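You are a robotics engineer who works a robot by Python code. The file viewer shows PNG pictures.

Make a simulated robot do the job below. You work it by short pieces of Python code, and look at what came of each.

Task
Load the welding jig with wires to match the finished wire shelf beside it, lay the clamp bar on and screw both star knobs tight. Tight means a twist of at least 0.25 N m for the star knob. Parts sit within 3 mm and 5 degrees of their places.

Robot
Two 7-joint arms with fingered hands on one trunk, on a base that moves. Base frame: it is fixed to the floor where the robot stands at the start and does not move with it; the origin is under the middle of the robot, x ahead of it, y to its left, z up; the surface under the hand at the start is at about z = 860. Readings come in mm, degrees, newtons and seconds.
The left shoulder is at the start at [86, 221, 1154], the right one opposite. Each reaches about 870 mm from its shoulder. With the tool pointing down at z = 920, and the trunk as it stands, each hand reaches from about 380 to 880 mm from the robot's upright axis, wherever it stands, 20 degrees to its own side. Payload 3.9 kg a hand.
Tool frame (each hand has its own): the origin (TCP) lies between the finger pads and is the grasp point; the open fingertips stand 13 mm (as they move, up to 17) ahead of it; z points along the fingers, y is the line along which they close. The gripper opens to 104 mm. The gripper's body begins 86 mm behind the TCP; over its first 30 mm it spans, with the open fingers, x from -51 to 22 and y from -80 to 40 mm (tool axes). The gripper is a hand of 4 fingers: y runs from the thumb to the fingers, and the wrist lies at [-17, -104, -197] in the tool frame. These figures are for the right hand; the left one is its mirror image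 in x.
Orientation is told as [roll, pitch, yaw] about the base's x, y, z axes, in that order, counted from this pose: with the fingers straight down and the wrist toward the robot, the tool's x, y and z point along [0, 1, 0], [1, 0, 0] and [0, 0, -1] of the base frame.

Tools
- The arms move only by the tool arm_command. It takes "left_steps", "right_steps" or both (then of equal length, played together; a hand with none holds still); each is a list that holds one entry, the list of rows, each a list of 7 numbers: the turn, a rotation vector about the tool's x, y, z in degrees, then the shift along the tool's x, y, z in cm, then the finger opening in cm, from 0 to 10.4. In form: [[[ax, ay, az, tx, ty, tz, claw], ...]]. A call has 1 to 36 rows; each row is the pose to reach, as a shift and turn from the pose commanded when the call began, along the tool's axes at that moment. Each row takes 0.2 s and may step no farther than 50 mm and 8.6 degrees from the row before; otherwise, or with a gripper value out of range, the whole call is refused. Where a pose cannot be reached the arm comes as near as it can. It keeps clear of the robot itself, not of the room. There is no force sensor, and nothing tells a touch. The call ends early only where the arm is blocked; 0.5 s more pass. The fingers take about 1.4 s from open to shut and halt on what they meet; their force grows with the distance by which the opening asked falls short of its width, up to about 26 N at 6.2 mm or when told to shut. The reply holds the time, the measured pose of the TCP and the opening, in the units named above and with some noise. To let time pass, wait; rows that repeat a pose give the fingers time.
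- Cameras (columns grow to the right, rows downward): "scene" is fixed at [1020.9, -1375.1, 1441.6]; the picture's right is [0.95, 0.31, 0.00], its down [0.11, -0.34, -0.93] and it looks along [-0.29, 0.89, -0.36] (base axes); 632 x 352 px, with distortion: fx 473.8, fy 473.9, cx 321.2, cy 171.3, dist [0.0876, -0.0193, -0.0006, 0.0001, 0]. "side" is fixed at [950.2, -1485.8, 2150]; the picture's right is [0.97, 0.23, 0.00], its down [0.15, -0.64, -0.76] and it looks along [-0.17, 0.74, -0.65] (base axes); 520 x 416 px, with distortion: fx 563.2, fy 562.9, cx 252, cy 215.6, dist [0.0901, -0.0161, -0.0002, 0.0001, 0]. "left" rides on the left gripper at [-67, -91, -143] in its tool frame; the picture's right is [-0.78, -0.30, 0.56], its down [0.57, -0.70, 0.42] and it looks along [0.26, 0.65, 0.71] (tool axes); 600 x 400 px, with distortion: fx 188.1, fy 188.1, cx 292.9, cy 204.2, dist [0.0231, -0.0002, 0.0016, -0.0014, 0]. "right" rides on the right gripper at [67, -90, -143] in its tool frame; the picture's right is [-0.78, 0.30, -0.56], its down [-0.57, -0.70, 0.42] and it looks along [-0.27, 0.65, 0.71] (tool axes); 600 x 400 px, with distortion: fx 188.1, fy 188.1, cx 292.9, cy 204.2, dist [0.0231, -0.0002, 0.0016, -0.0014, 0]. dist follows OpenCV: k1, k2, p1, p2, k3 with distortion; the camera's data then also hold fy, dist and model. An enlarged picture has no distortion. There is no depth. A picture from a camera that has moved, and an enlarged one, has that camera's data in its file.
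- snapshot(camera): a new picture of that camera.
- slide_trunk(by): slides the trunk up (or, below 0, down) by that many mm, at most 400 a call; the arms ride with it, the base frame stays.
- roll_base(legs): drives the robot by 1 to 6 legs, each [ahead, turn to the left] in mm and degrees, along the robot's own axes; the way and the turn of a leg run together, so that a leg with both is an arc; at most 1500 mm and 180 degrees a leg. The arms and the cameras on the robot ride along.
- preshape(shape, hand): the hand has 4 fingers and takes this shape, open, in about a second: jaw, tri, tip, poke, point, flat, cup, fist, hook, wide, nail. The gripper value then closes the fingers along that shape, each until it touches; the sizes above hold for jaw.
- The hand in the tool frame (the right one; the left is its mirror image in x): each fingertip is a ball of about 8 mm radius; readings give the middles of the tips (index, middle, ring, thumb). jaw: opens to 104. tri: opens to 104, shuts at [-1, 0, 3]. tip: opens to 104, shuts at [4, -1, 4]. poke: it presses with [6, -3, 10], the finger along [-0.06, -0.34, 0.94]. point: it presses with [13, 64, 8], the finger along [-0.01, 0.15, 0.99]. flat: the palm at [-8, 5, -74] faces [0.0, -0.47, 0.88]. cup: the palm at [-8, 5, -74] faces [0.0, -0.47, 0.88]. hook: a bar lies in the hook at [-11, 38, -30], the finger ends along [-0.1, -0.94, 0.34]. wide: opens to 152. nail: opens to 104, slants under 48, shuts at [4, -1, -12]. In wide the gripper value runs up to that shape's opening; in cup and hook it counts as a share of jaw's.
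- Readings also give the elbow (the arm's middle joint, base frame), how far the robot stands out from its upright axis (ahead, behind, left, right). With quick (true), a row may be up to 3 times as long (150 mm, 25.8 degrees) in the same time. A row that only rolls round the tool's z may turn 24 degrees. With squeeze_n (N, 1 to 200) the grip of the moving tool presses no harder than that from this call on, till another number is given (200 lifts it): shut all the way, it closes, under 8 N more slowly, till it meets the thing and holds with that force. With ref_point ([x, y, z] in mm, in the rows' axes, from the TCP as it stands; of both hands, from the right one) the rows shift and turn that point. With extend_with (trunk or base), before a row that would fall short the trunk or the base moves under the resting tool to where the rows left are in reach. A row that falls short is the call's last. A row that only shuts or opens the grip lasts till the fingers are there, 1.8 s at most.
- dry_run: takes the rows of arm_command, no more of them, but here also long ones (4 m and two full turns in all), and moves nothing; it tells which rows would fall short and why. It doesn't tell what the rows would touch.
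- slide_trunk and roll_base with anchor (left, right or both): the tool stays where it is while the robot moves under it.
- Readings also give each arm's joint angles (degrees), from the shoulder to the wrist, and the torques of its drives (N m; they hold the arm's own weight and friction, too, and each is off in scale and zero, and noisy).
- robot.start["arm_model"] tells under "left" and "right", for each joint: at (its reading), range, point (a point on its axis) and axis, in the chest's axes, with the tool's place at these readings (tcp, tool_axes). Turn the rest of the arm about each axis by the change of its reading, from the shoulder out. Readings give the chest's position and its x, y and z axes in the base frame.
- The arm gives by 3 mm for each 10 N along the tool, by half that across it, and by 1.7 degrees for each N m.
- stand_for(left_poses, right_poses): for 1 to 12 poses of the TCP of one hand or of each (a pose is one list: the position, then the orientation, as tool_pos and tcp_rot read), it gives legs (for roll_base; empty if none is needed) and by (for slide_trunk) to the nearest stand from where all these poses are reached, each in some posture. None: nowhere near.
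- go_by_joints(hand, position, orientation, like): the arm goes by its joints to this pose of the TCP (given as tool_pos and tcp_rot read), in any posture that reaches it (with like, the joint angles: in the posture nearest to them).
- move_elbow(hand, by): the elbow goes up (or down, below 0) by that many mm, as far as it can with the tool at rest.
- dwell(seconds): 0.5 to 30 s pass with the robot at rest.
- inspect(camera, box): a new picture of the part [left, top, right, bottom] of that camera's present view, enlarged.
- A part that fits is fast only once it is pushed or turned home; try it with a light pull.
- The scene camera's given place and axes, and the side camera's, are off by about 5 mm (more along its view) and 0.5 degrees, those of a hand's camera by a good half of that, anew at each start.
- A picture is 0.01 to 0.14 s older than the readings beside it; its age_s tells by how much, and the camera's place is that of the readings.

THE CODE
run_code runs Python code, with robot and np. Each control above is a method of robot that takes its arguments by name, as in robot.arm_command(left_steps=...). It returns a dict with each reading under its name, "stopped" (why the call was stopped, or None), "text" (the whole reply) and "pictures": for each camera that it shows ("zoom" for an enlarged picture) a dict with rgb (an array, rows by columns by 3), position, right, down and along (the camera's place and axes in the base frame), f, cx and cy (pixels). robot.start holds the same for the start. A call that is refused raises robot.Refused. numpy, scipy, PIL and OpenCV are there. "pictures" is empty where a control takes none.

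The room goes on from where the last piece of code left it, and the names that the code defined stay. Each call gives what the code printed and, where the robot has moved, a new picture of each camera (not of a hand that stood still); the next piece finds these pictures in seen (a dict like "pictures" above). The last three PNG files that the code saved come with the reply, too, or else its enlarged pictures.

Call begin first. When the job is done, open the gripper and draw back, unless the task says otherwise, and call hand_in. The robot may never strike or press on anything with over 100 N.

Request:
begin()

```text
The code runs in /workdir/runs/start0.
clock: 0.0
left_tool_pos: [530.9, 247.7, 1135.4]
left_tcp_rot: [0.0, -0.1, -0.1]
left_gripper_width: 104.0
left_shape: jaw
left_fingertips: [[-12.2, 58.7, 3.0], [11.7, 60.0, 4.0], [35.1, 60.1, 0.0], [-0.4, -60.1, 1.5]]
left_joint angles: [50.8, 82.6, -20.4, 127.3, 76.8, -90.0, 53.9]
left_joint torques: [11.46, 4.48, 8.43, -1.46, -1.29, 0.57, 0.02]
left_elbow: [207.3, 486.9, 1173.9]
right_tool_pos: [456.6, -274.8, 1187.0]
right_tcp_rot: [0.0, 0.0, 0.1]
right_gripper_width: 103.4
right_shape: jaw
right_fingertips: [[12.0, 58.9, 2.9], [-11.3, 60.1, 4.1], [-34.7, 59.1, 0.2], [0.1, -60.3, 1.1]]
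right_joint angles: [39.2, 92.9, 3.2, 111.5, -89.1, 94.0, -147.7]
right_joint torques: [9.32, 8.88, 7.75, -2.39, 0.21, -0.68, 0.03]
right_elbow: [150.1, -498.3, 1199.7]
trunk travel left (down, up): [-600.0, 340.0]
robot x, y, heading: [-1.2, -0.6, 0.3]
stands out: [609.0, 235.0, 558.0, 567.0]
chest position: [-0.0, -1.3, 1147.3]
chest axes: [[1.0, 0.0, -0.0002], [0.0, 1.0, 0.0], [0.0002, 0.0, 1.0]]
at 0 s; pictures: scene, right, left, side
```

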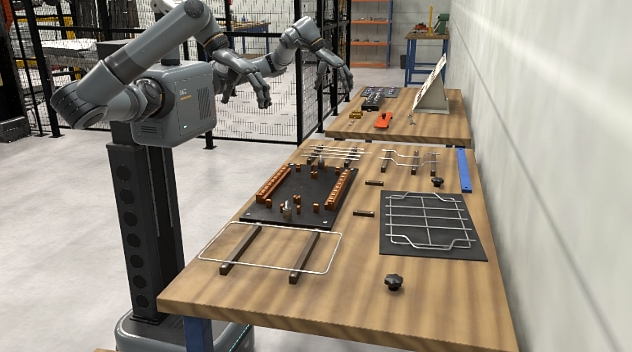

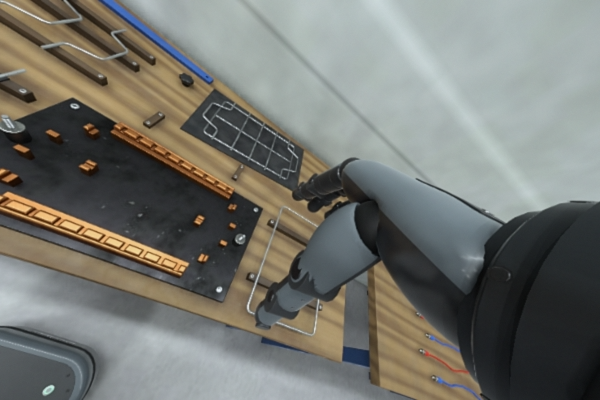

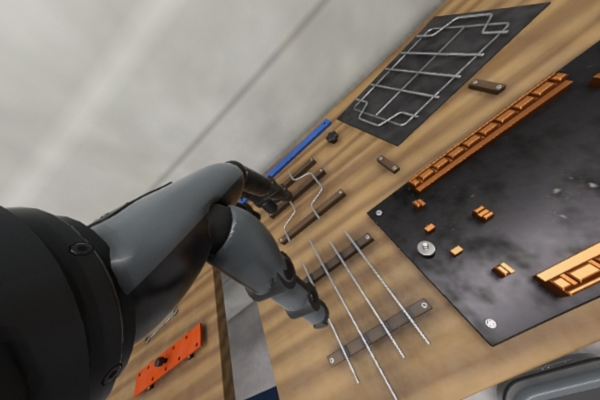

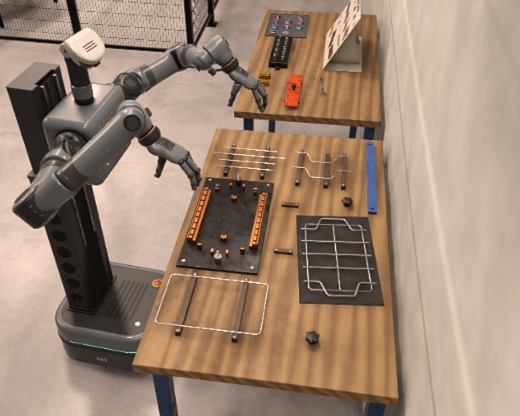

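```python
import numpy as np
from PIL import Image
print(robot.start.keys())
print(robot.start['arm_model'])
for k,v in robot.start['pictures'].items(): print(k,{a:b for a,b in v.items() if a!='rgb'})
r=robot.inspect(camera='side',box=[285,205,395,315]); Image.fromarray(r['pictures']['zoom']['rgb']).save('a.png'); print(r['text']); print({a:b for a,b in r['pictures']['zoom'].items() if a!='rgb'})
r=robot.inspect(camera='side',box=[170,165,290,285]); Image.fromarray(r['pictures']['zoom']['rgb']).save('b.png')
r=robot.inspect(camera='side',box=[210,130,390,220]); Image.fromarray(r['pictures']['zoom']['rgb']).save('c.png')
```

```text
dict_keys(['stopped', 'text', 'clock', 'left_tool_pos', 'left_tcp_rot', 'left_gripper_width', 'left_shape', 'left_fingertips', 'left_joint angles', 'left_joint torques', 'left_elbow', 'right_tool_pos', 'right_tcp_rot', 'right_gripper_width', 'right_shape', 'right_fingertips', 'right_joint angles', 'right_joint torques', 'right_elbow', 'trunk travel left (down, up)', 'robot x, y, heading', 'stands out', 'chest position', 'chest axes', 'pictures', 'arm_model'])
{'left': {'at': [50.76, 82.57, -20.43, 127.35, 76.85, -89.98, 53.89], 'range': [[-66.0, 170.0], [-23.0, 147.0], [-147.0, 147.0], [2.0, 144.0], [-164.0, 164.0], [-115.0, 115.0], [-172.0, 172.0]], 'point': [[69.8, 153.6, 0.1], [85.7, 220.8, 7.3], [113.7, 302.9, 8.8], [204.0, 485.7, 25.9], [278.2, 414.7, 73.2], [427.0, 263.7, 185.3], [460.1, 263.7, 141.4]], 'axis': [[0.0, -0.9553, -0.2955], [0.6324, -0.2289, 0.74], [-0.3227, -0.9464, -0.0169], [0.4392, -0.1339, -0.8884], [-0.4708, 0.8079, -0.3545], [-0.6452, -0.5893, -0.4863], [-0.6019, 0.0, 0.7986]], 'slides': [False, False, False, False, False, False, False], 'tcp': [531.4, 246.9, -11.2], 'tool_axes': [[0.0, 1.0, 0.0], [1.0, 0.0, 0.0001],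 [0.0001, 0.0, -1.0]]}, 'right': {'at': [39.15, 92.89, 3.15, 111.49, -89.13, 93.98, -147.73], 'range': [[-66.0, 170.0], [-23.0, 147.0], [-147.0, 147.0], [2.0, 144.0], [-164.0, 164.0], [-115.0, 115.0], [-172.0, 172.0]], 'point': [[69.8, -153.5, 0.1], [82.8, -221.7, 4.5], [96.3, -306.9, 13.5], [149.9, -500.2, 53.7], [231.3, -467.3, 125.0], [351.5, -291.9, 235.7], [384.6, -291.9, 191.8]], 'axis': [[0.0, -0.9553, 0.2955], [-0.7754, -0.1866, -0.6033], [0.1559, -0.9823, 0.1035], [-0.6537, -0.0241, 0.7564], [0.6319, 0.5325, 0.5631], [-0.4262, 0.8456, -0.3214], [0.6019, -0.0002, -0.7986]], 'slides': [False, False, False, False, False, False, False], 'tcp': [455.9, -275.1, 39.2], 'tool_axes': [[0.0002, 1.0, 0.0], [1.0, -0.0002, 0.0001], [0.0001, 0.0, -1.0]]}}
scene {'position': array([ 1020.9, -1375.1,  1441.6]), 'right': array([0.9499, 0.3126, 0.    ]), 'down': array([ 0.1116, -0.3393, -0.934 ]), 'along': array([-0.2919,  0.8872, -0.3572]), 'f': 473.8, 'cx': 321.2, 'cy': 171.3, 'fy': 473.9, 'dist': array([ 0.0876, -0.0193, -0.0006,  0.0001,  0.    ]), 'model': 'radial', 'age_s': 0.033}
right {'position': array([ 365.6, -207.8, 1329.5]), 'right': array([ 0.2962, -0.7756,  0.5575]), 'down': array([-0.7013, -0.5728, -0.4243]), 'along': array([ 0.6484, -0.2654, -0.7136]), 'f': 188.1, 'cx': 292.9, 'cy': 204.2, 'fy': 188.1, 'dist': array([ 0.0231, -0.0002,  0.0016, -0.0014,  0.    ]), 'model': 'radial', 'age_s': 0.025}
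left {'position': array([ 440.9,  179.8, 1278.5]), 'right': array([-0.2975, -0.7756, -0.5568]), 'down': array([-0.7017,  0.5731, -0.4235]), 'along': array([ 0.6475,  0.2647, -0.7146]), 'f': 188.1, 'cx': 292.9, 'cy': 204.2, 'fy': 188.1, 'dist': array([ 0.0231, -0.0002,  0.0016, -0.0014,  0.    ]), 'model': 'radial', 'age_s': 0.036}
side {'position': array([  950.2, -1485.8,  2150. ]), 'right': array([0.9729, 0.2312, 0.    ]), 'down': array([ 0.1513, -0.6367, -0.7561]), 'along': array([-0.1748,  0.7356, -0.6544]), 'f': 563.2, 'cx': 252.0, 'cy': 215.6, 'fy': 562.9, 'dist': array([ 0.0901, -0.0161, -0.0002,  0.0001,  0.    ]), 'model': 'radial', 'age_s': 0.043}
3.80 times; it has an f, cx and cy of its own
{'position': array([  950.2, -1485.8,  2150. ]), 'right': array([0.9729, 0.2312, 0.    ]), 'down': array([ 0.1513, -0.6367, -0.7561]), 'along': array([-0.1748,  0.7356, -0.6544]), 'f': 2142.1, 'cx': -73.0, 'cy': 40.1, 'age_s': 0.043}
at 0 s; pictures: a.png, b.png, c.png
```

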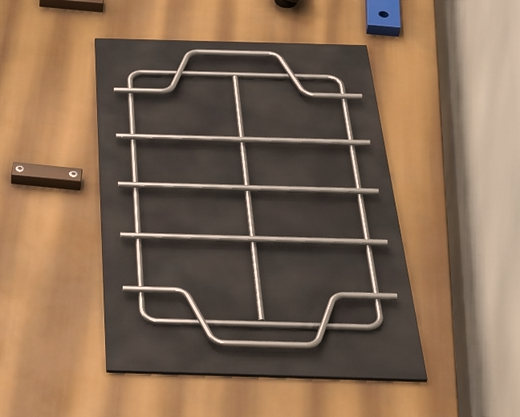

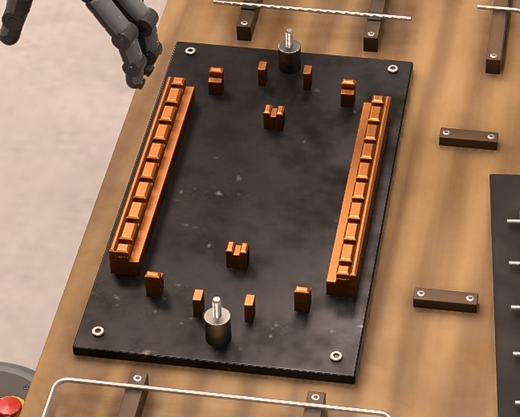

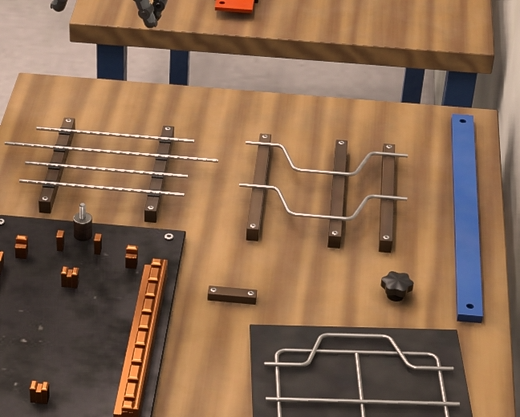

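```python
import cv2, pickle
def zoom(cam,box,name=None,scale=1):
    r=robot.inspect(camera=cam,box=list(box)); p=r['pictures']['zoom']
    if name:
        im=Image.fromarray(p['rgb'])
        if scale!=1: im=im.resize((int(im.width*scale),int(im.height*scale)),Image.LANCZOS)
        im.save(name)
    return p
def ray(p,u,v):
    fy=p.get('fy',p['f'])
    if 'dist' in p and p['dist'] is not None:
        K=np.array([[p['f'],0,p['cx']],[0,fy,p['cy']],[0,0,1.]])
        x,y=cv2.undistortPoints(np.array([[[u,v]]],float),K,np.array(p['dist'],float))[0,0]
    else:
        x=(u-p['cx'])/p['f']; y=(v-p['cy'])/fy
    d=np.array(p['right'])*x+np.array(p['down'])*y+np.array(p['along'])
    return np.array(p['position'],float),d/np.linalg.norm(d)
def onz(p,u,v,z):
    o,d=ray(p,u,v); return o+d*(z-o[2])/d[2]
def proj(p,P):
    P=np.atleast_2d(np.array(P,float))-np.array(p['position'])
    x=P@np.array(p['right']); y=P@np.array(p['down']); z=P@np.array(p['along'])
    x=x/z;y=y/z
    if 'dist' in p and p['dist'] is not None:
        k1,k2,p1,p2,k3=p['dist']; r2=x*x+y*y; c=1+k1*r2+k2*r2*r2+k3*r2**3
        x,y=x*c+2*p1*x*y+p2*(r2+2*x*x), y*c+p1*(r2+2*y*y)+2*p2*x*y
    return np.stack([p['f']*x+p['cx'],p.get('fy',p['f'])*y+p['cy']],1)
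def tri(obs):
    A=np.zeros((3,3));b=np.zeros(3);R=[]
    for p,u,v in obs:
        o,d=ray(p,u,v); M=np.eye(3)-np.outer(d,d); A+=M;b+=M@o;R.append((o,M))
    X=np.linalg.solve(A,b); return X,[round(float(np.linalg.norm(M@(X-o))),1) for o,M in R]
Z={}
Z['sc_jig']=zoom('scene',[235,150,375,230],'a.png',2)
Z['sc_s']=zoom('scene',[365,180,505,265],'b.png',2)
Z['sc_st']=zoom('scene',[295,130,485,200],'c.png',2)
```

```text
at 0 s; pictures: a.png, b.png, c.png
```

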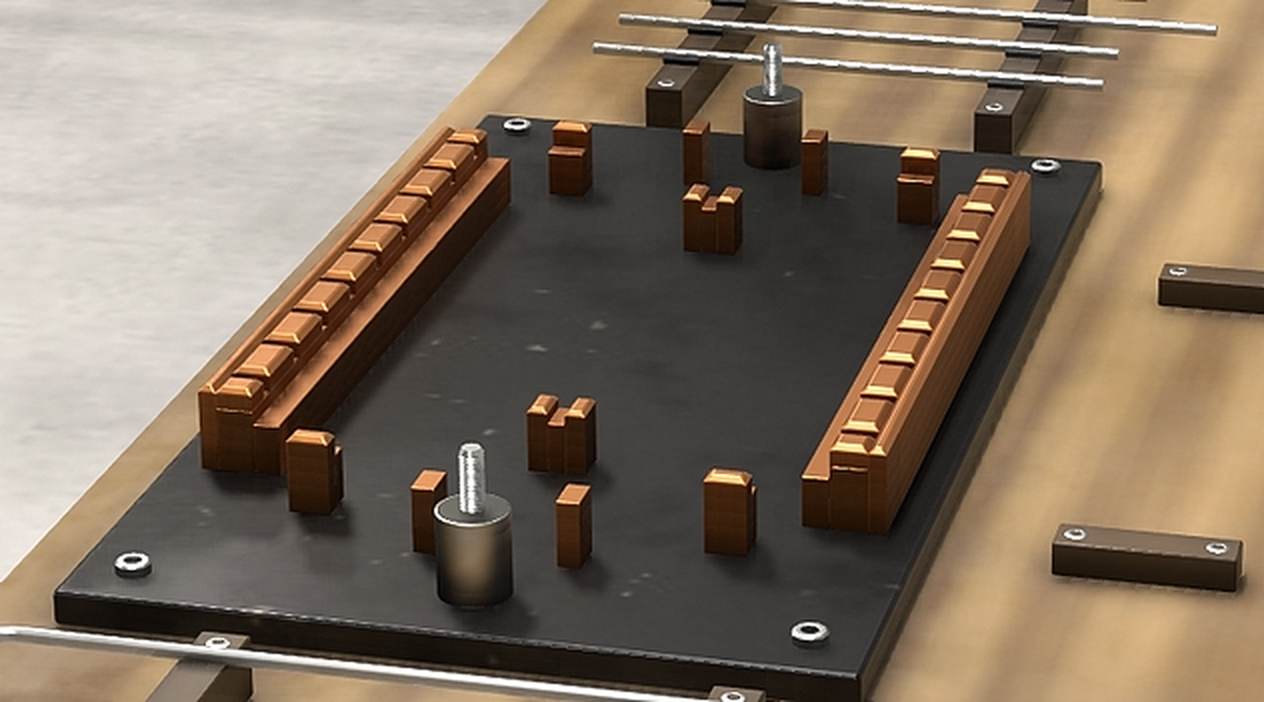

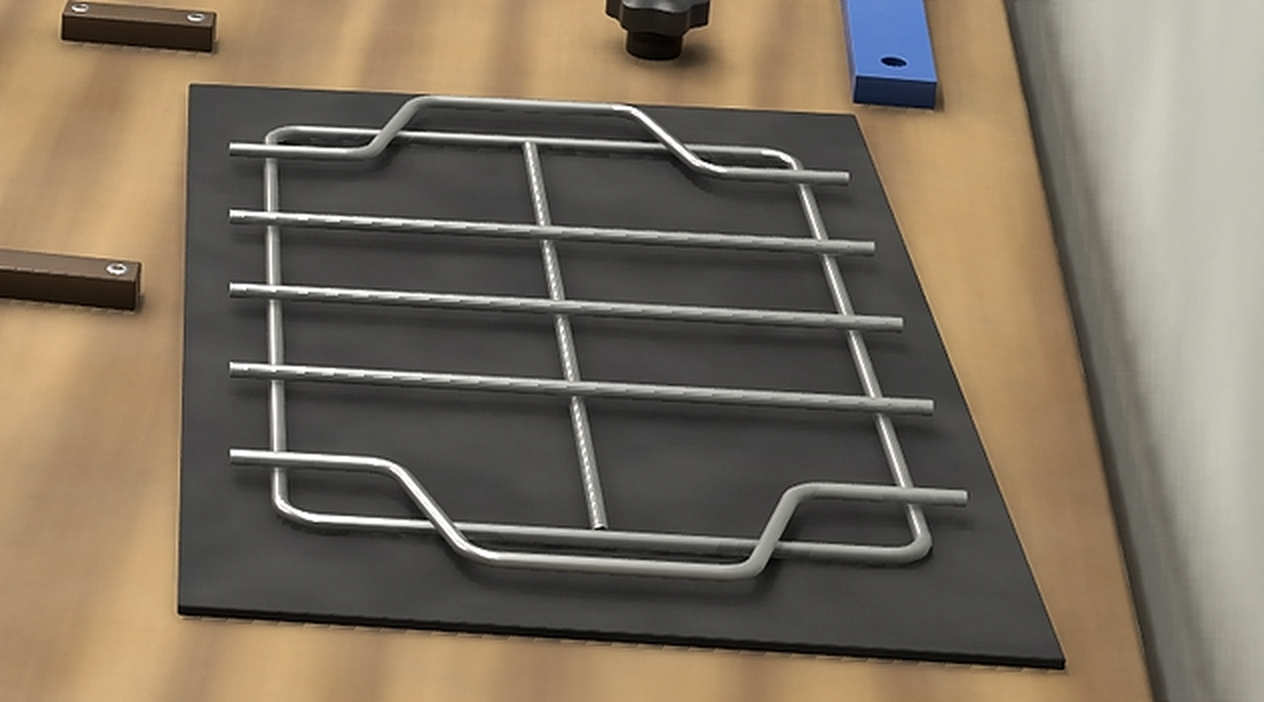

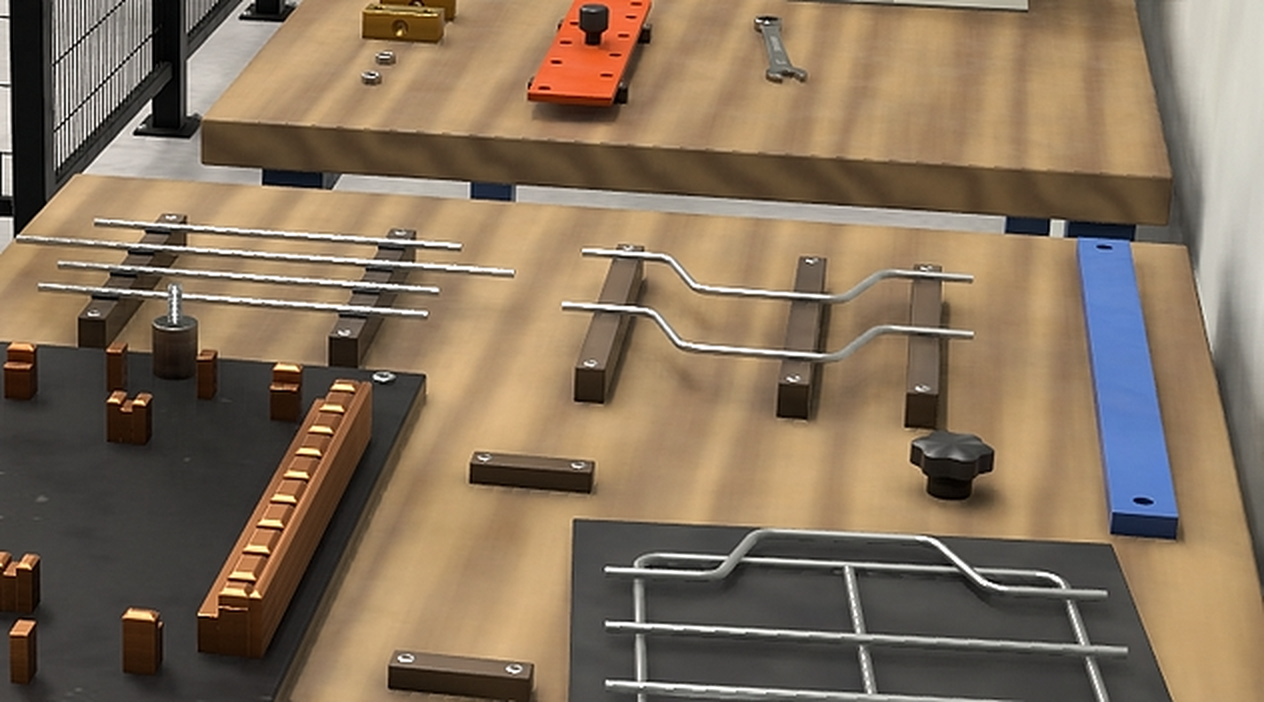

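```python
from PIL import ImageDraw
def topview(p,z,x0,x1,y0,y1,s=1.0,grid=50,name=None):
    # picture: up = +x, left = +y
    H=int((x1-x0)*s);W=int((y1-y0)*s)
    yy=y1-(np.arange(W)+.5)/s; xx=x1-(np.arange(H)+.5)/s
    Y,X=np.meshgrid(yy,xx); P=np.stack([X.ravel(),Y.ravel(),np.full(X.size,z)],1)
    uv=proj(p,P).astype(np.float32).reshape(H,W,2)
    dep=((P-p['position'])@p['along']).reshape(H,W)
    uv[dep<=1]=-10
    im=cv2.remap(p['rgb'],uv[...,0],uv[...,1],cv2.INTER_CUBIC)
    im=Image.fromarray(im);d=ImageDraw.Draw(im,'RGBA')
    if grid:
        for x in np.arange(np.ceil(x0/grid)*grid,x1,grid):
            r=(x1-x)*s-.5; d.line([(0,r),(W,r)],fill=(0,255,255,70)); d.text((2,r),str(int(x)),fill=(255,255,0,255))
        for y in np.arange(np.ceil(y0/grid)*grid,y1,grid):
            c=(y1-y)*s-.5; d.line([(c,0),(c,H)],fill=(0,255,255,70)); d.text((c+2,2),str(int(y)),fill=(255,255,0,255))
    if name: im.save(name)
    return im
Z['sd_all']=zoom('side',[130,120,410,400])
topview(Z['sd_all'],880,300,1150,-700,600,1.1,name='a.png')
Z['sd_fr']=zoom('side',[145,255,335,365],'b.png',2)
Z['sc_fr']=zoom('scene',[185,210,415,300],'c.png',2)
```

```text
at 0 s; pictures: a.png, b.png, c.png
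```

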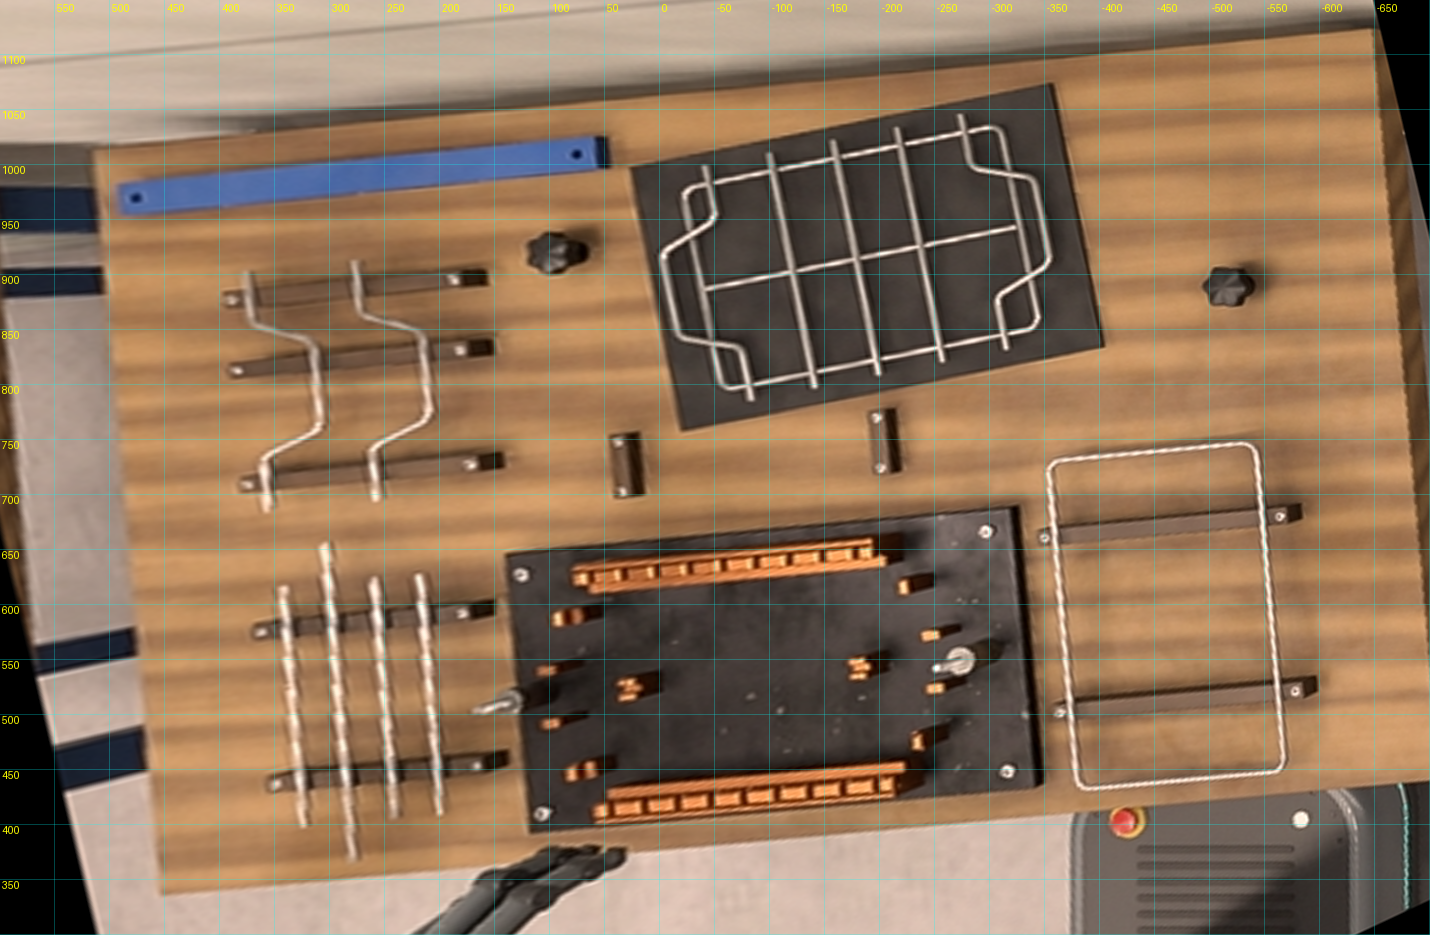

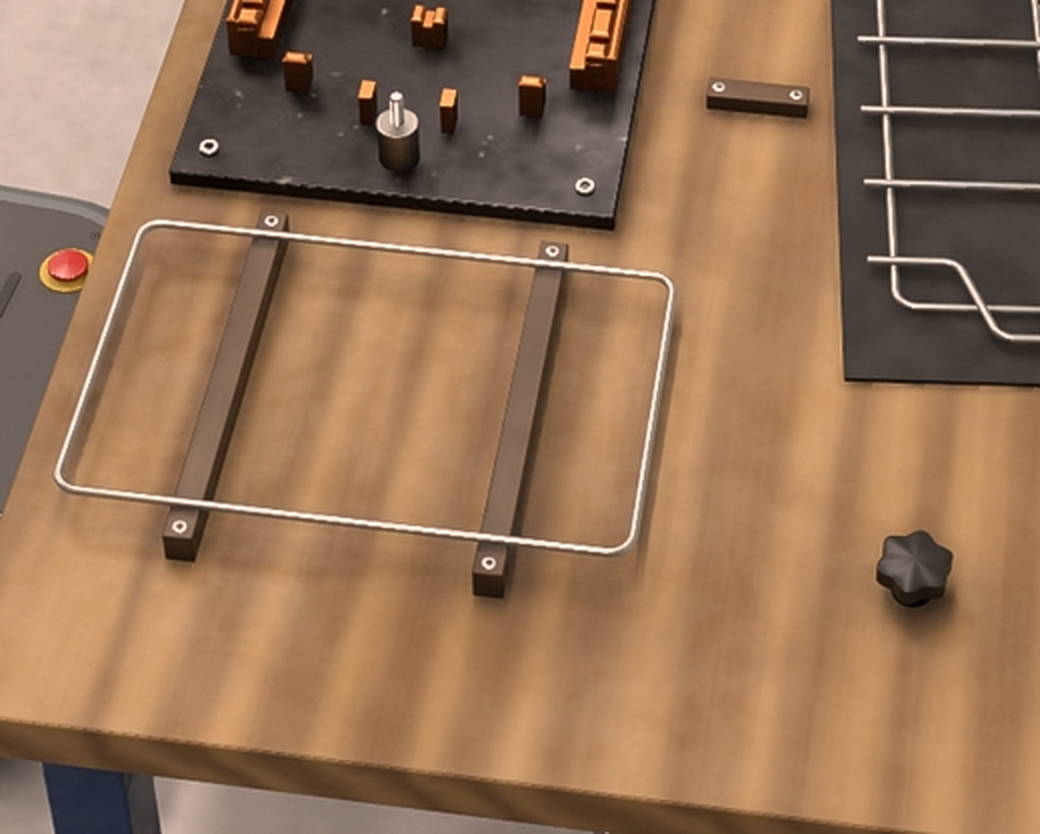

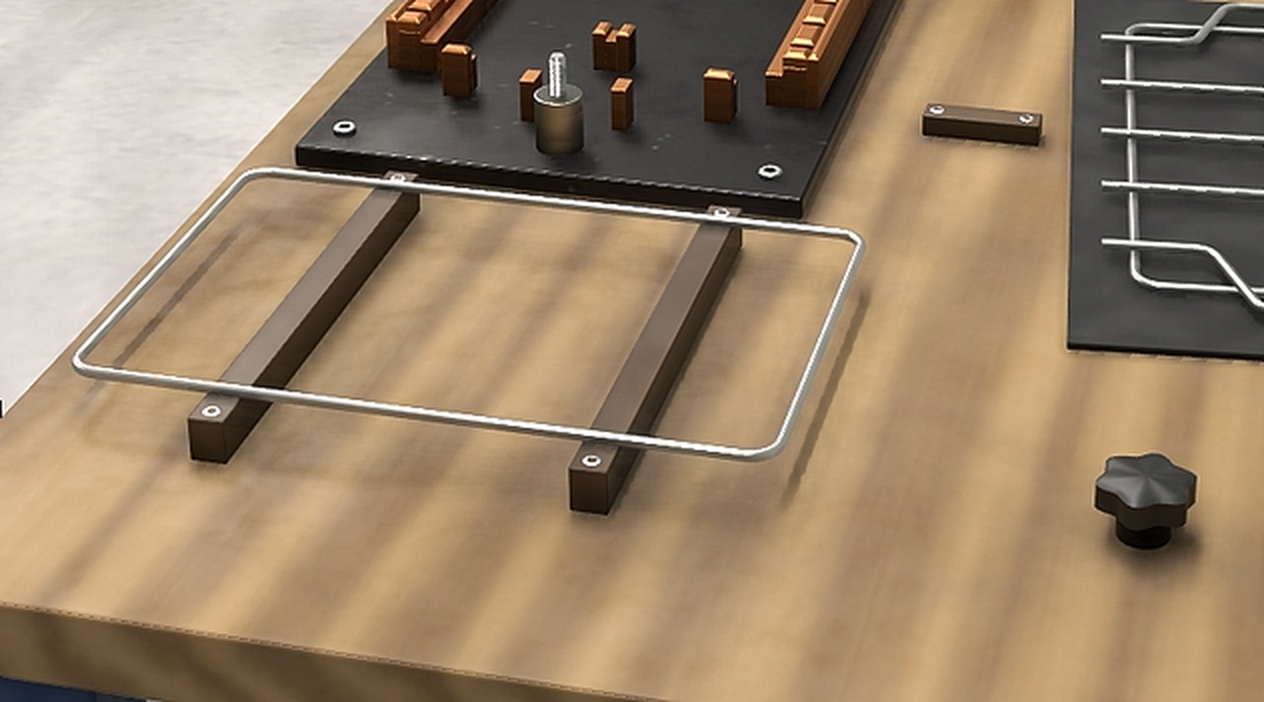

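```python
import time
from scipy.spatial.transform import Rotation as Rot
R0=np.array([[0,1,0],[1,0,0],[0,0,-1.]]).T
def RPY(r,p,y): return Rot.from_euler('xyz',[r,p,y],degrees=True).as_matrix()@R0
def toRPY(R): return Rot.from_matrix(R@R0.T).as_euler('xyz',degrees=True)
np.set_printoptions(precision=2,suppress=True,linewidth=160)
L=[]
for i in range(8):
    r=robot.dwell(seconds=0.5); L.append(r['left_tool_pos']+r['left_tcp_rot']+r['right_tool_pos']+r['right_tcp_rot']+r['robot x, y, heading'] if isinstance(r['left_tool_pos'],list) else np.concatenate([r['left_tool_pos'],r['left_tcp_rot'],r['right_tool_pos'],r['right_tcp_rot'],r['robot x, y, heading']]))
L=np.array(L);print(L.mean(0),L.std(0))
print(r['text'])
for i in range(4):
    s=robot.snapshot(camera='right'); p=s['pictures']['right']; print(p['position'],p['right'],p['along'])
print(s.keys(), s['text'])
print(robot.dry_run(left_steps=[[[0,0,90,0,0,10,10]]])['text'])
```

```text
[ 530.89  247.7  1135.4     0.     -0.1    -0.1   456.6  -274.8  1187.03    0.      0.      0.1    -1.2    -0.6     0.3 ] [0.03 0.   0.   0.   0.   0.   0.   0.   0.04 0.   0.   0.   0.   0.   0.  ]
clock: 4.1
left_tool_pos: [530.9, 247.7, 1135.4]
left_tcp_rot: [0.0, -0.1, -0.1]
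left_gripper_width: 104.0
left_shape: jaw
left_fingertips: [[-12.2, 58.7, 3.0], [11.7, 60.0, 4.0], [35.1, 60.1, 0.0], [-0.4, -60.1, 1.5]]
left_joint angles: [50.8, 82.6, -20.4, 127.4, 76.9, -90.0, 53.9]
left_joint torques: [11.45, 4.5, 8.43, -1.23, -1.25, 0.56, -0.02]
left_elbow: [207.3, 486.9, 1173.9]
right_tool_pos: [456.6, -274.8, 1187.1]
right_tcp_rot: [0.0, 0.0, 0.1]
right_gripper_width: 103.4
right_shape: jaw
right_fingertips: [[12.0, 58.9, 2.9], [-11.3, 60.1, 4.1], [-34.7, 59.1, 0.2], [0.1, -60.3, 1.1]]
right_joint angles: [39.2, 92.9, 3.2, 111.5, -89.1, 94.0, -147.7]
right_joint torques: [9.35, 8.88, 7.73, -2.42, 0.24, -0.63, 0.03]
right_elbow: [150.1, -498.3, 1199.7]
trunk travel left (down, up): [-600.0, 340.0]
robot x, y, heading: [-1.2, -0.6, 0.3]
stands out: [609.0, 235.0, 558.0, 567.0]
chest position: [-0.0, -1.3, 1147.3]
chest axes: [[1.0, 0.0, -0.0001], [0.0, 1.0, 0.0], [0.0001, 0.0, 1.0]]
[ 365.5 -207.8 1329.5] [ 0.3  -0.78  0.56] [ 0.65 -0.27 -0.71]
[ 365.5 -207.8 1329.5] [ 0.3  -0.78  0.56] [ 0.65 -0.27 -0.71]
[ 365.5 -207.8 1329.5] [ 0.3  -0.78  0.56] [ 0.65 -0.27 -0.71]
[ 365.5 -207.8 1329.5] [ 0.3  -0.78  0.56] [ 0.65 -0.27 -0.71]
dict_keys(['stopped', 'text', 'taken', 'pictures']) taken
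every row is in reach
left fingertips at the last pose, as now bent (base frame): [[520.0, 188.0, 1033.0], [543.0, 187.0, 1032.0], [567.0, 187.0, 1036.0], [532.0, 307.0, 1035.0]]
at 4 s; pictures: scene, side
```

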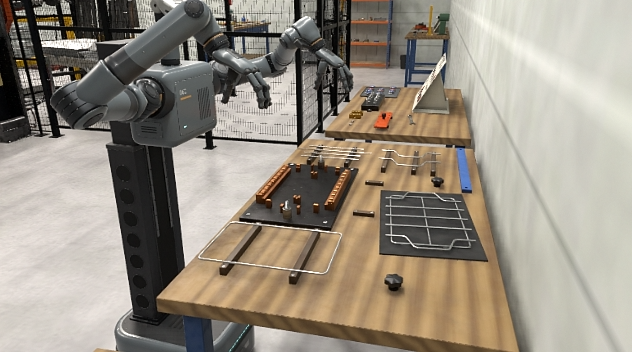

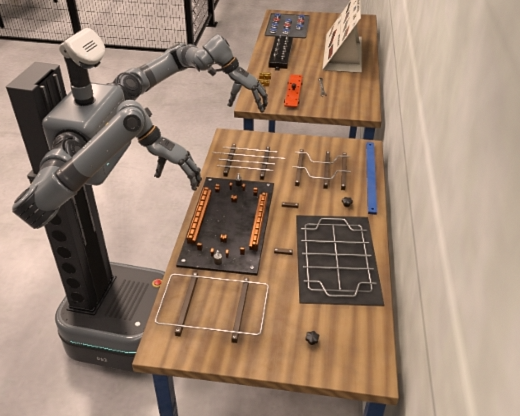

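```python
class S: pass
st=S(); st.last=r; st.cmd={}; st.op={'left':104.,'right':104.}; st.log=[]
def meas(h,r=None):
    r=r or st.last
    return np.array(r[h+'_tool_pos'],float),RPY(*r[h+'_tcp_rot'])
def sync(h=None):
    for k in ([h] if h else ['left','right']): st.cmd[k]=meas(k)
sync()
def show(hs=('left','right'),tips=False):
    r=st.last
    for h in hs:
        p,R=meas(h); c=st.cmd[h]
        print(h,'pos',p,'rot',np.array(r[h+'_tcp_rot']),'w',r[h+'_gripper_width'],'err',p-c[0],Rot.from_matrix(R@c[1].T).as_rotvec(degrees=True),'q',np.round(r[h+'_joint angles']).astype(int))
        if tips: print('   tips',r[h+'_fingertips'],'tq',r[h+'_joint torques'])
    if r.get('stopped'): print('STOPPED',r['stopped'])
def interp(a,b,t):
    rv=Rot.from_matrix(b[1]@a[1].T).as_rotvec()
    return a[0]+(b[0]-a[0])*t, Rot.from_rotvec(rv*t).as_matrix()@a[1]
def torow(c,p,R,o):
    return [float(x) for x in np.concatenate([Rot.from_matrix(c[1].T@R).as_rotvec(degrees=True),c[1].T@(p-c[0])/10,[o/10]])]
def play(paths,dry=False,**kw):
    # paths: hand -> list of (p,R,open)
    n=len(next(iter(paths.values())))
    if dry:
        k=max(1,int(np.ceil(n/36))); idx=list(range(n-1,-1,-k))[::-1]
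        return robot.dry_run(**{h+'_steps':[[torow(st.cmd[h],*P[i]) for i in idx]] for h,P in paths.items()})
    nb=int(np.ceil(n/36)); sz=int(np.ceil(n/nb))
    for i in range(0,n,sz):
        a={h+'_steps':[[torow(st.cmd[h],*x) for x in P[i:i+sz]]] for h,P in paths.items()}
        r=robot.arm_command(**a,**kw); st.last=r
        for h,P in paths.items():
            x=P[min(i+sz,n)-1]; st.cmd[h]=(np.array(x[0],float),x[1]); st.op[h]=x[2]
        bad=r.get('stopped') or any(np.linalg.norm(meas(h)[0]-st.cmd[h][0])>12 for h in paths)
        if bad:
            print('!!! STOP/SHORT',r.get('stopped')); print(r['text'][:600]); 
            raise RuntimeError('move short')
    return r
def seg(a,b,o,v=30,w=7,n=None,ease=True):
    d=np.linalg.norm(b[0]-a[0]); an=np.degrees(Rot.from_matrix(b[1]@a[1].T).magnitude())
    if n is None: n=max(1,int(np.ceil(max(d/v,an/w)-1e-6)))
    ts=np.arange(1,n+1)/n
    if ease and n>=2:
        sp=np.array([0.5]+[1.]*(n-1)+[0.5]); ts=np.cumsum(sp)/sp.sum()
    return [(*interp(a,b,t),o) for t in ts]
def asR(x,h):
    if x is None: return st.cmd[h][1]
    if np.isscalar(x): return RPY(0,0,x)
    x=np.array(x,float); return RPY(*x) if x.ndim==1 else x
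def go(h,p=None,R=None,o=None,v=30,w=7,dry=False,d=None,**kw):
    c=st.cmd[h]; p=c[0] if p is None else np.array(p,float)
    if d is not None: p=p+np.array(d,float)
    return play({h:seg(c,(p,asR(R,h)),st.op[h] if o is None else o,v,w)},dry=dry,**kw)
def via(h,wps,o=None,v=30,w=7,dry=False,**kw):
    c=st.cmd[h];P=[]
    for p,R in wps:
        b=(np.array(p,float),asR(R,h) if R is not None else c[1]); P+=seg(c,b,st.op[h] if o is None else o,v,w); c=b
    return play({h:P},dry=dry,**kw)
def grip(h,o,n=1,**kw):
    c=st.cmd[h]; return play({h:[(c[0],c[1],o)]*n},**kw)
def wait(t=0.5):
    st.last=robot.dwell(seconds=t); return st.last
def shape(h,s):
    st.last=robot.preshape(shape=s,hand=h); st.op[h]=152. if s=='wide' else 104.
def snap(cam):
    p=robot.snapshot(camera=cam)['pictures'][cam]; return p
print(go('right',[520,-200,1030],5,dry=True)['text'])
go('right',[520,-200,1030],5); show()
```

```text
every row is in reach
right fingertips at the last pose, as now bent (base frame): [[577.0, -183.0, 1026.0], [580.0, -206.0, 1025.0], [581.0, -230.0, 1029.0], [460.0, -205.0, 1028.0]]
left pos [ 531.2  247.9 1135.2] rot [ 0.  -0.1 -0.1] w 104.0 err [ 0.3  0.2 -0.2] [0. 0. 0.] q [ 51  82 -20 127  77 -90  54]
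right pos [ 519.  -200.1 1029.4] rot [-0.2  0.2  4.6] w 104.0 err [-1.  -0.1 -0.6] [-0.22  0.18 -0.4 ] q [  43   77  -21  117 -111   82 -140]
at 6 s; pictures: scene, right, side
```

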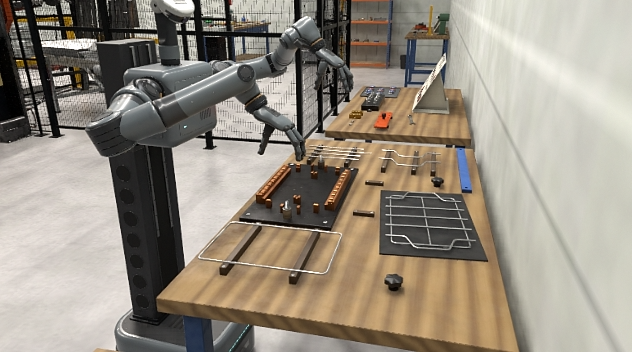

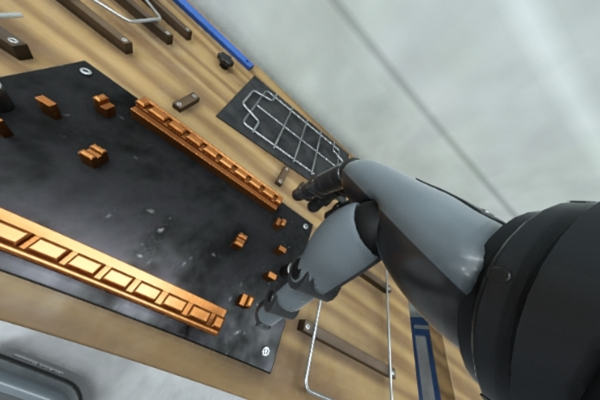

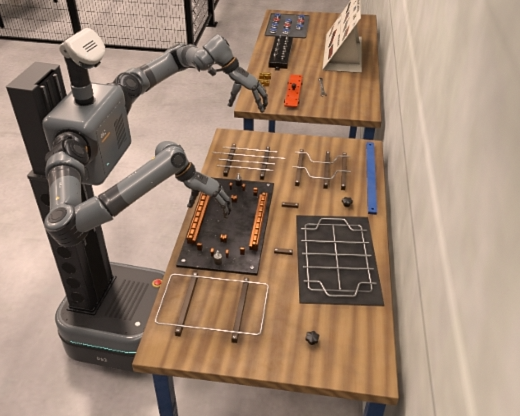

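```python
SZ={'left':(600,400),'right':(600,400),'scene':(632,352),'side':(520,416)}
def tiles(cam,box=None,k=3):
    W,H=SZ[cam]; box=box or (0,0,W,H)
    l,t,r_,b=box; l=max(0,l);t=max(0,t);r_=min(W,r_);b=min(H,b)
    tw,th=W/k,H/k
    nx=max(1,int(np.ceil((r_-l-tw)/(tw*0.9)))+1); ny=max(1,int(np.ceil((b-t-th)/(th*0.9)))+1)
    xs=np.linspace(l,r_-tw,nx) if nx>1 else [np.clip((l+r_-tw)/2,0,W-tw)]
    ys=np.linspace(t,b-th,ny) if ny>1 else [np.clip((t+b-th)/2,0,H-th)]
    return [zoom(cam,[int(round(x)),int(round(y)),int(round(x+tw)),int(round(y+th))]) for x in xs for y in ys]
def sample(T,P):
    out=np.zeros((len(P),3),np.float32); ws=np.zeros(len(P),np.float32)
    for p in T:
        H,W=p['rgb'].shape[:2]
        uv=proj(p,P); dep=(P-p['position'])@p['along']
        w=np.minimum(np.minimum(uv[:,0],W-1-uv[:,0]),np.minimum(uv[:,1],H-1-uv[:,1])); w[dep<1]=-1
        m=w>0
        if not m.any(): continue
        from scipy.ndimage import map_coordinates
        c=np.stack([map_coordinates(p['rgb'][...,i].astype(np.float32),[uv[m,1],uv[m,0]],order=1) for i in range(3)],1)
        ww=np.minimum(w[m],15)**2+1e-3
        out[m]+=c*ww[:,None]; ws[m]+=ww
    return out/np.maximum(ws,1e-6)[:,None]
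def ortho(T,z,x0,x1,y0,y1,s=2.0,grid=20,name=None,fr=None,marks=None,gain=1.0):
    H=int((x1-x0)*s);W=int((y1-y0)*s)
    yy=y1-(np.arange(W)+.5)/s; xx=x1-(np.arange(H)+.5)/s
    Y,X=np.meshgrid(yy,xx); P=np.stack([X.ravel(),Y.ravel(),np.full(X.size,float(z))],1)
    if fr is not None: P=fr(P)
    a=sample(T,P).reshape(H,W,3)
    if gain!=1: a=255*(a/255)**(1/gain)
    im=Image.fromarray(np.clip(a,0,255).astype(np.uint8));d=ImageDraw.Draw(im,'RGBA')
    if grid:
        for x in np.arange(np.ceil(x0/grid)*grid,x1,grid):
            r=(x1-x)*s-.5; d.line([(0,r),(W,r)],fill=(0,255,255,60)); d.text((2,r),str(int(x)),fill=(255,255,0,255))
        for y in np.arange(np.ceil(y0/grid)*grid,y1,grid):
            c=(y1-y)*s-.5; d.line([(c,0),(c,H)],fill=(0,255,255,60)); d.text((c+2,2),str(int(y)),fill=(255,255,0,255))
    if marks is not None:
        for m in marks:
            r=(x1-m[0])*s-.5;c=(y1-m[1])*s-.5; d.line([(c-5,r),(c+5,r)],fill=(255,0,0,255)); d.line([(c,r-5),(c,r+5)],fill=(255,0,0,255))
    if name: im.save(name)
    return im
t=time.time(); T1=tiles('right',(0,30,340,400),4); print(len(T1),time.time()-t, T1[0]['f'],T1[0]['rgb'].shape)
ortho(T1,890,370,720,-370,170,2.6,grid=50,name='a.png')
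```

```text
12 6.990494966506958 755.6 (396, 600, 3)
at 6 s; pictures: a.png
```

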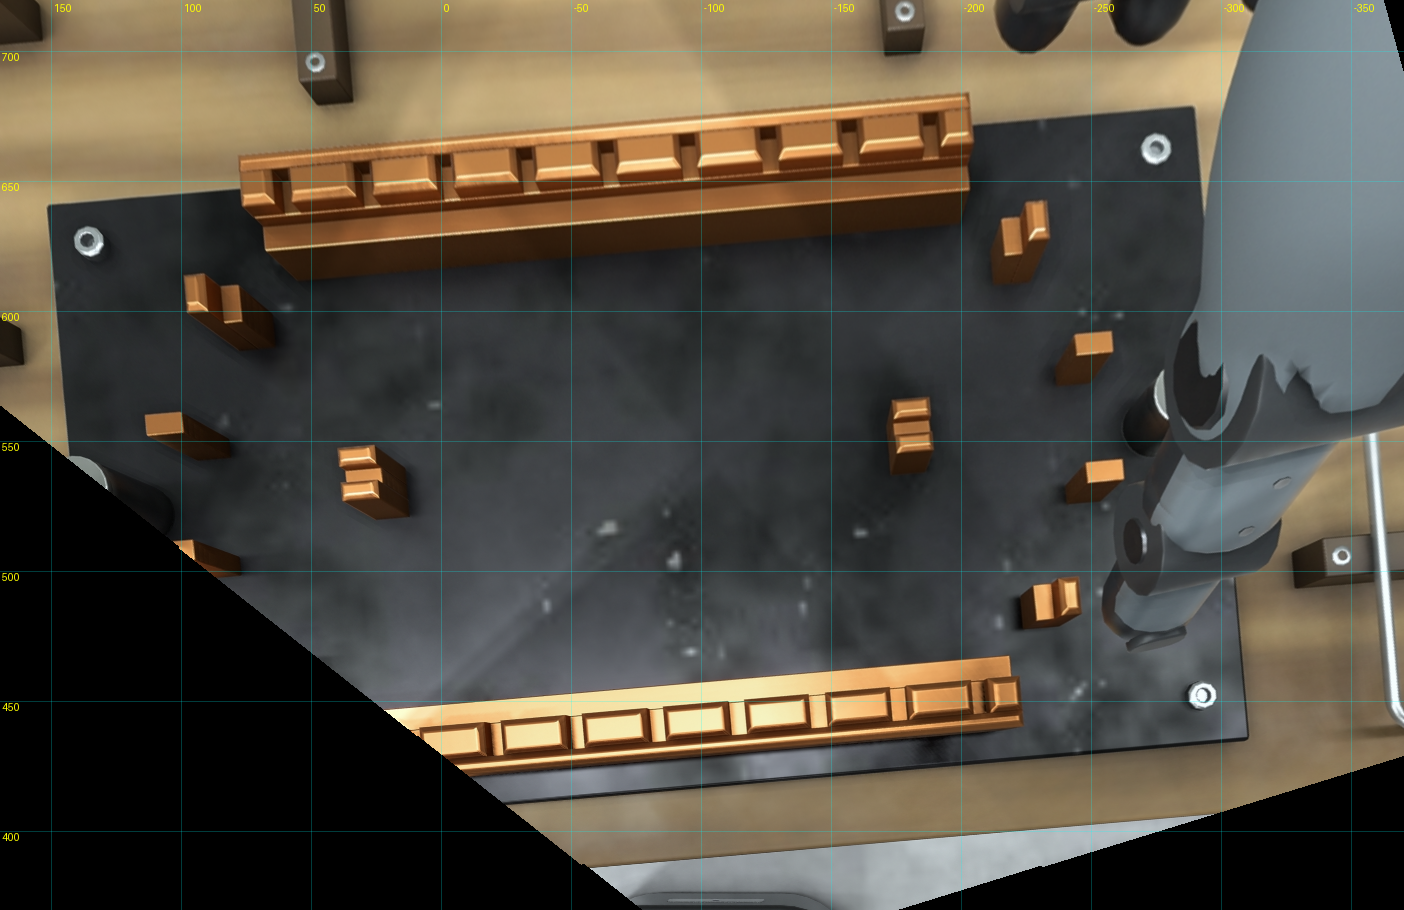

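```python
V=[]
def cap(h,k=3,box=None):
    wait(0.5)
    T=tiles(h,box,k); v={'h':h,'T':T,'tool':meas(h),'q':st.last[h+'_joint angles']}; V.append(v); return v
V.append({'h':'right','T':T1,'tool':meas('right')})
poses=[([560,-150,1010],50),([600,-130,1040],95),([640,-250,1020],60),([560,-380,1020],5),([560,-330,1020],-40),([700,-120,1020],5),([520,-60,1020],20)]
for p,y in poses:
    d=go('right',p,y,dry=True)['text']
    if not d.startswith('every'): print(p,y,d); continue
    go('right',p,y); show(['right']); cap('right',3,(0,0,600,400))
ims=[ortho(v['T'],880,350,1100,-650,450,0.45,grid=0) for v in V]
M=Image.new('RGB',(ims[0].width*3,ims[0].height*3))
for i,im in enumerate(ims): M.paste(im,((i%3)*im.width,(i//3)*im.height))
M.save('a.png')
```

```text
[560, -150, 1010] 50 right hand would fall short: row 6, 7, 8 (row 6: joint 7 at its end (1 is at the shoulder); short by 12.0 mm and 8.0 degrees; another posture of the arm reaches the last pose; with extend_with the robot looks for a place from which the rows are in reach)
right fingertips at the last pose, as now bent (base frame): [[589.0, -98.0, 1006.0], [607.0, -112.0, 1005.0], [625.0, -127.0, 1009.0], [521.0, -196.0, 1008.0]]
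[600, -130, 1040] 95 right hand would fall short: row 5, 6, 7, 8, 9, 10, 11, 12, 13, 14 (row 5: joint 7 at its end (1 is at the shoulder); short by 6.0 mm and 5.0 degrees; another posture of the arm reaches the last pose; with extend_with the robot looks for a place from which the rows are in reach)
right fingertips at the last pose, as now bent (base frame): [[583.0, -73.0, 1036.0], [606.0, -70.0, 1035.0], [630.0, -68.0, 1039.0], [605.0, -190.0, 1038.0]]
[640, -250, 1020] 60 right hand would fall short: row 4, 5, 6, 7, 8, 9 (row 4: joint 7 at its end (1 is at the shoulder); short by 9.0 mm and 4.0 degrees; another posture of the arm reaches the last pose; with extend_with the robot looks for a place from which the rows are in reach)
right fingertips at the last pose, as now bent (base frame): [[659.0, -194.0, 1016.0], [679.0, -204.0, 1015.0], [700.0, -216.0, 1019.0], [609.0, -303.0, 1018.0]]
right pos [ 559.3 -380.6 1019.1] rot [0.  0.  4.7] w 104.0 err [-0.7 -0.6 -0.9] [ 0.   0.  -0.3] q [  19   87   -6   96  -95   66 -172]
right pos [ 559.2 -330.2 1019. ] rot [  0.2  -0.1 -40.1] w 104.0 err [-0.8 -0.2 -1. ] [ 0.09 -0.21 -0.1 ] q [  43   79  -23  106 -125   96 -112]
right pos [ 700.4 -119.7 1019.6] rot [0.  0.  4.9] w 104.0 err [ 0.4  0.3 -0.4] [ 0.   0.  -0.1] q [  67   44  -37   74 -127   79 -153]
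right pos [ 519.6  -61.7 1018.5] rot [-0.3  0.  19.9] w 104.0 err [-0.4 -1.7 -1.5] [-0.28 -0.1  -0.1 ] q [  57   54  -33  113 -119   87 -142]
at 16 s; pictures: scene, right, side, a.png
```

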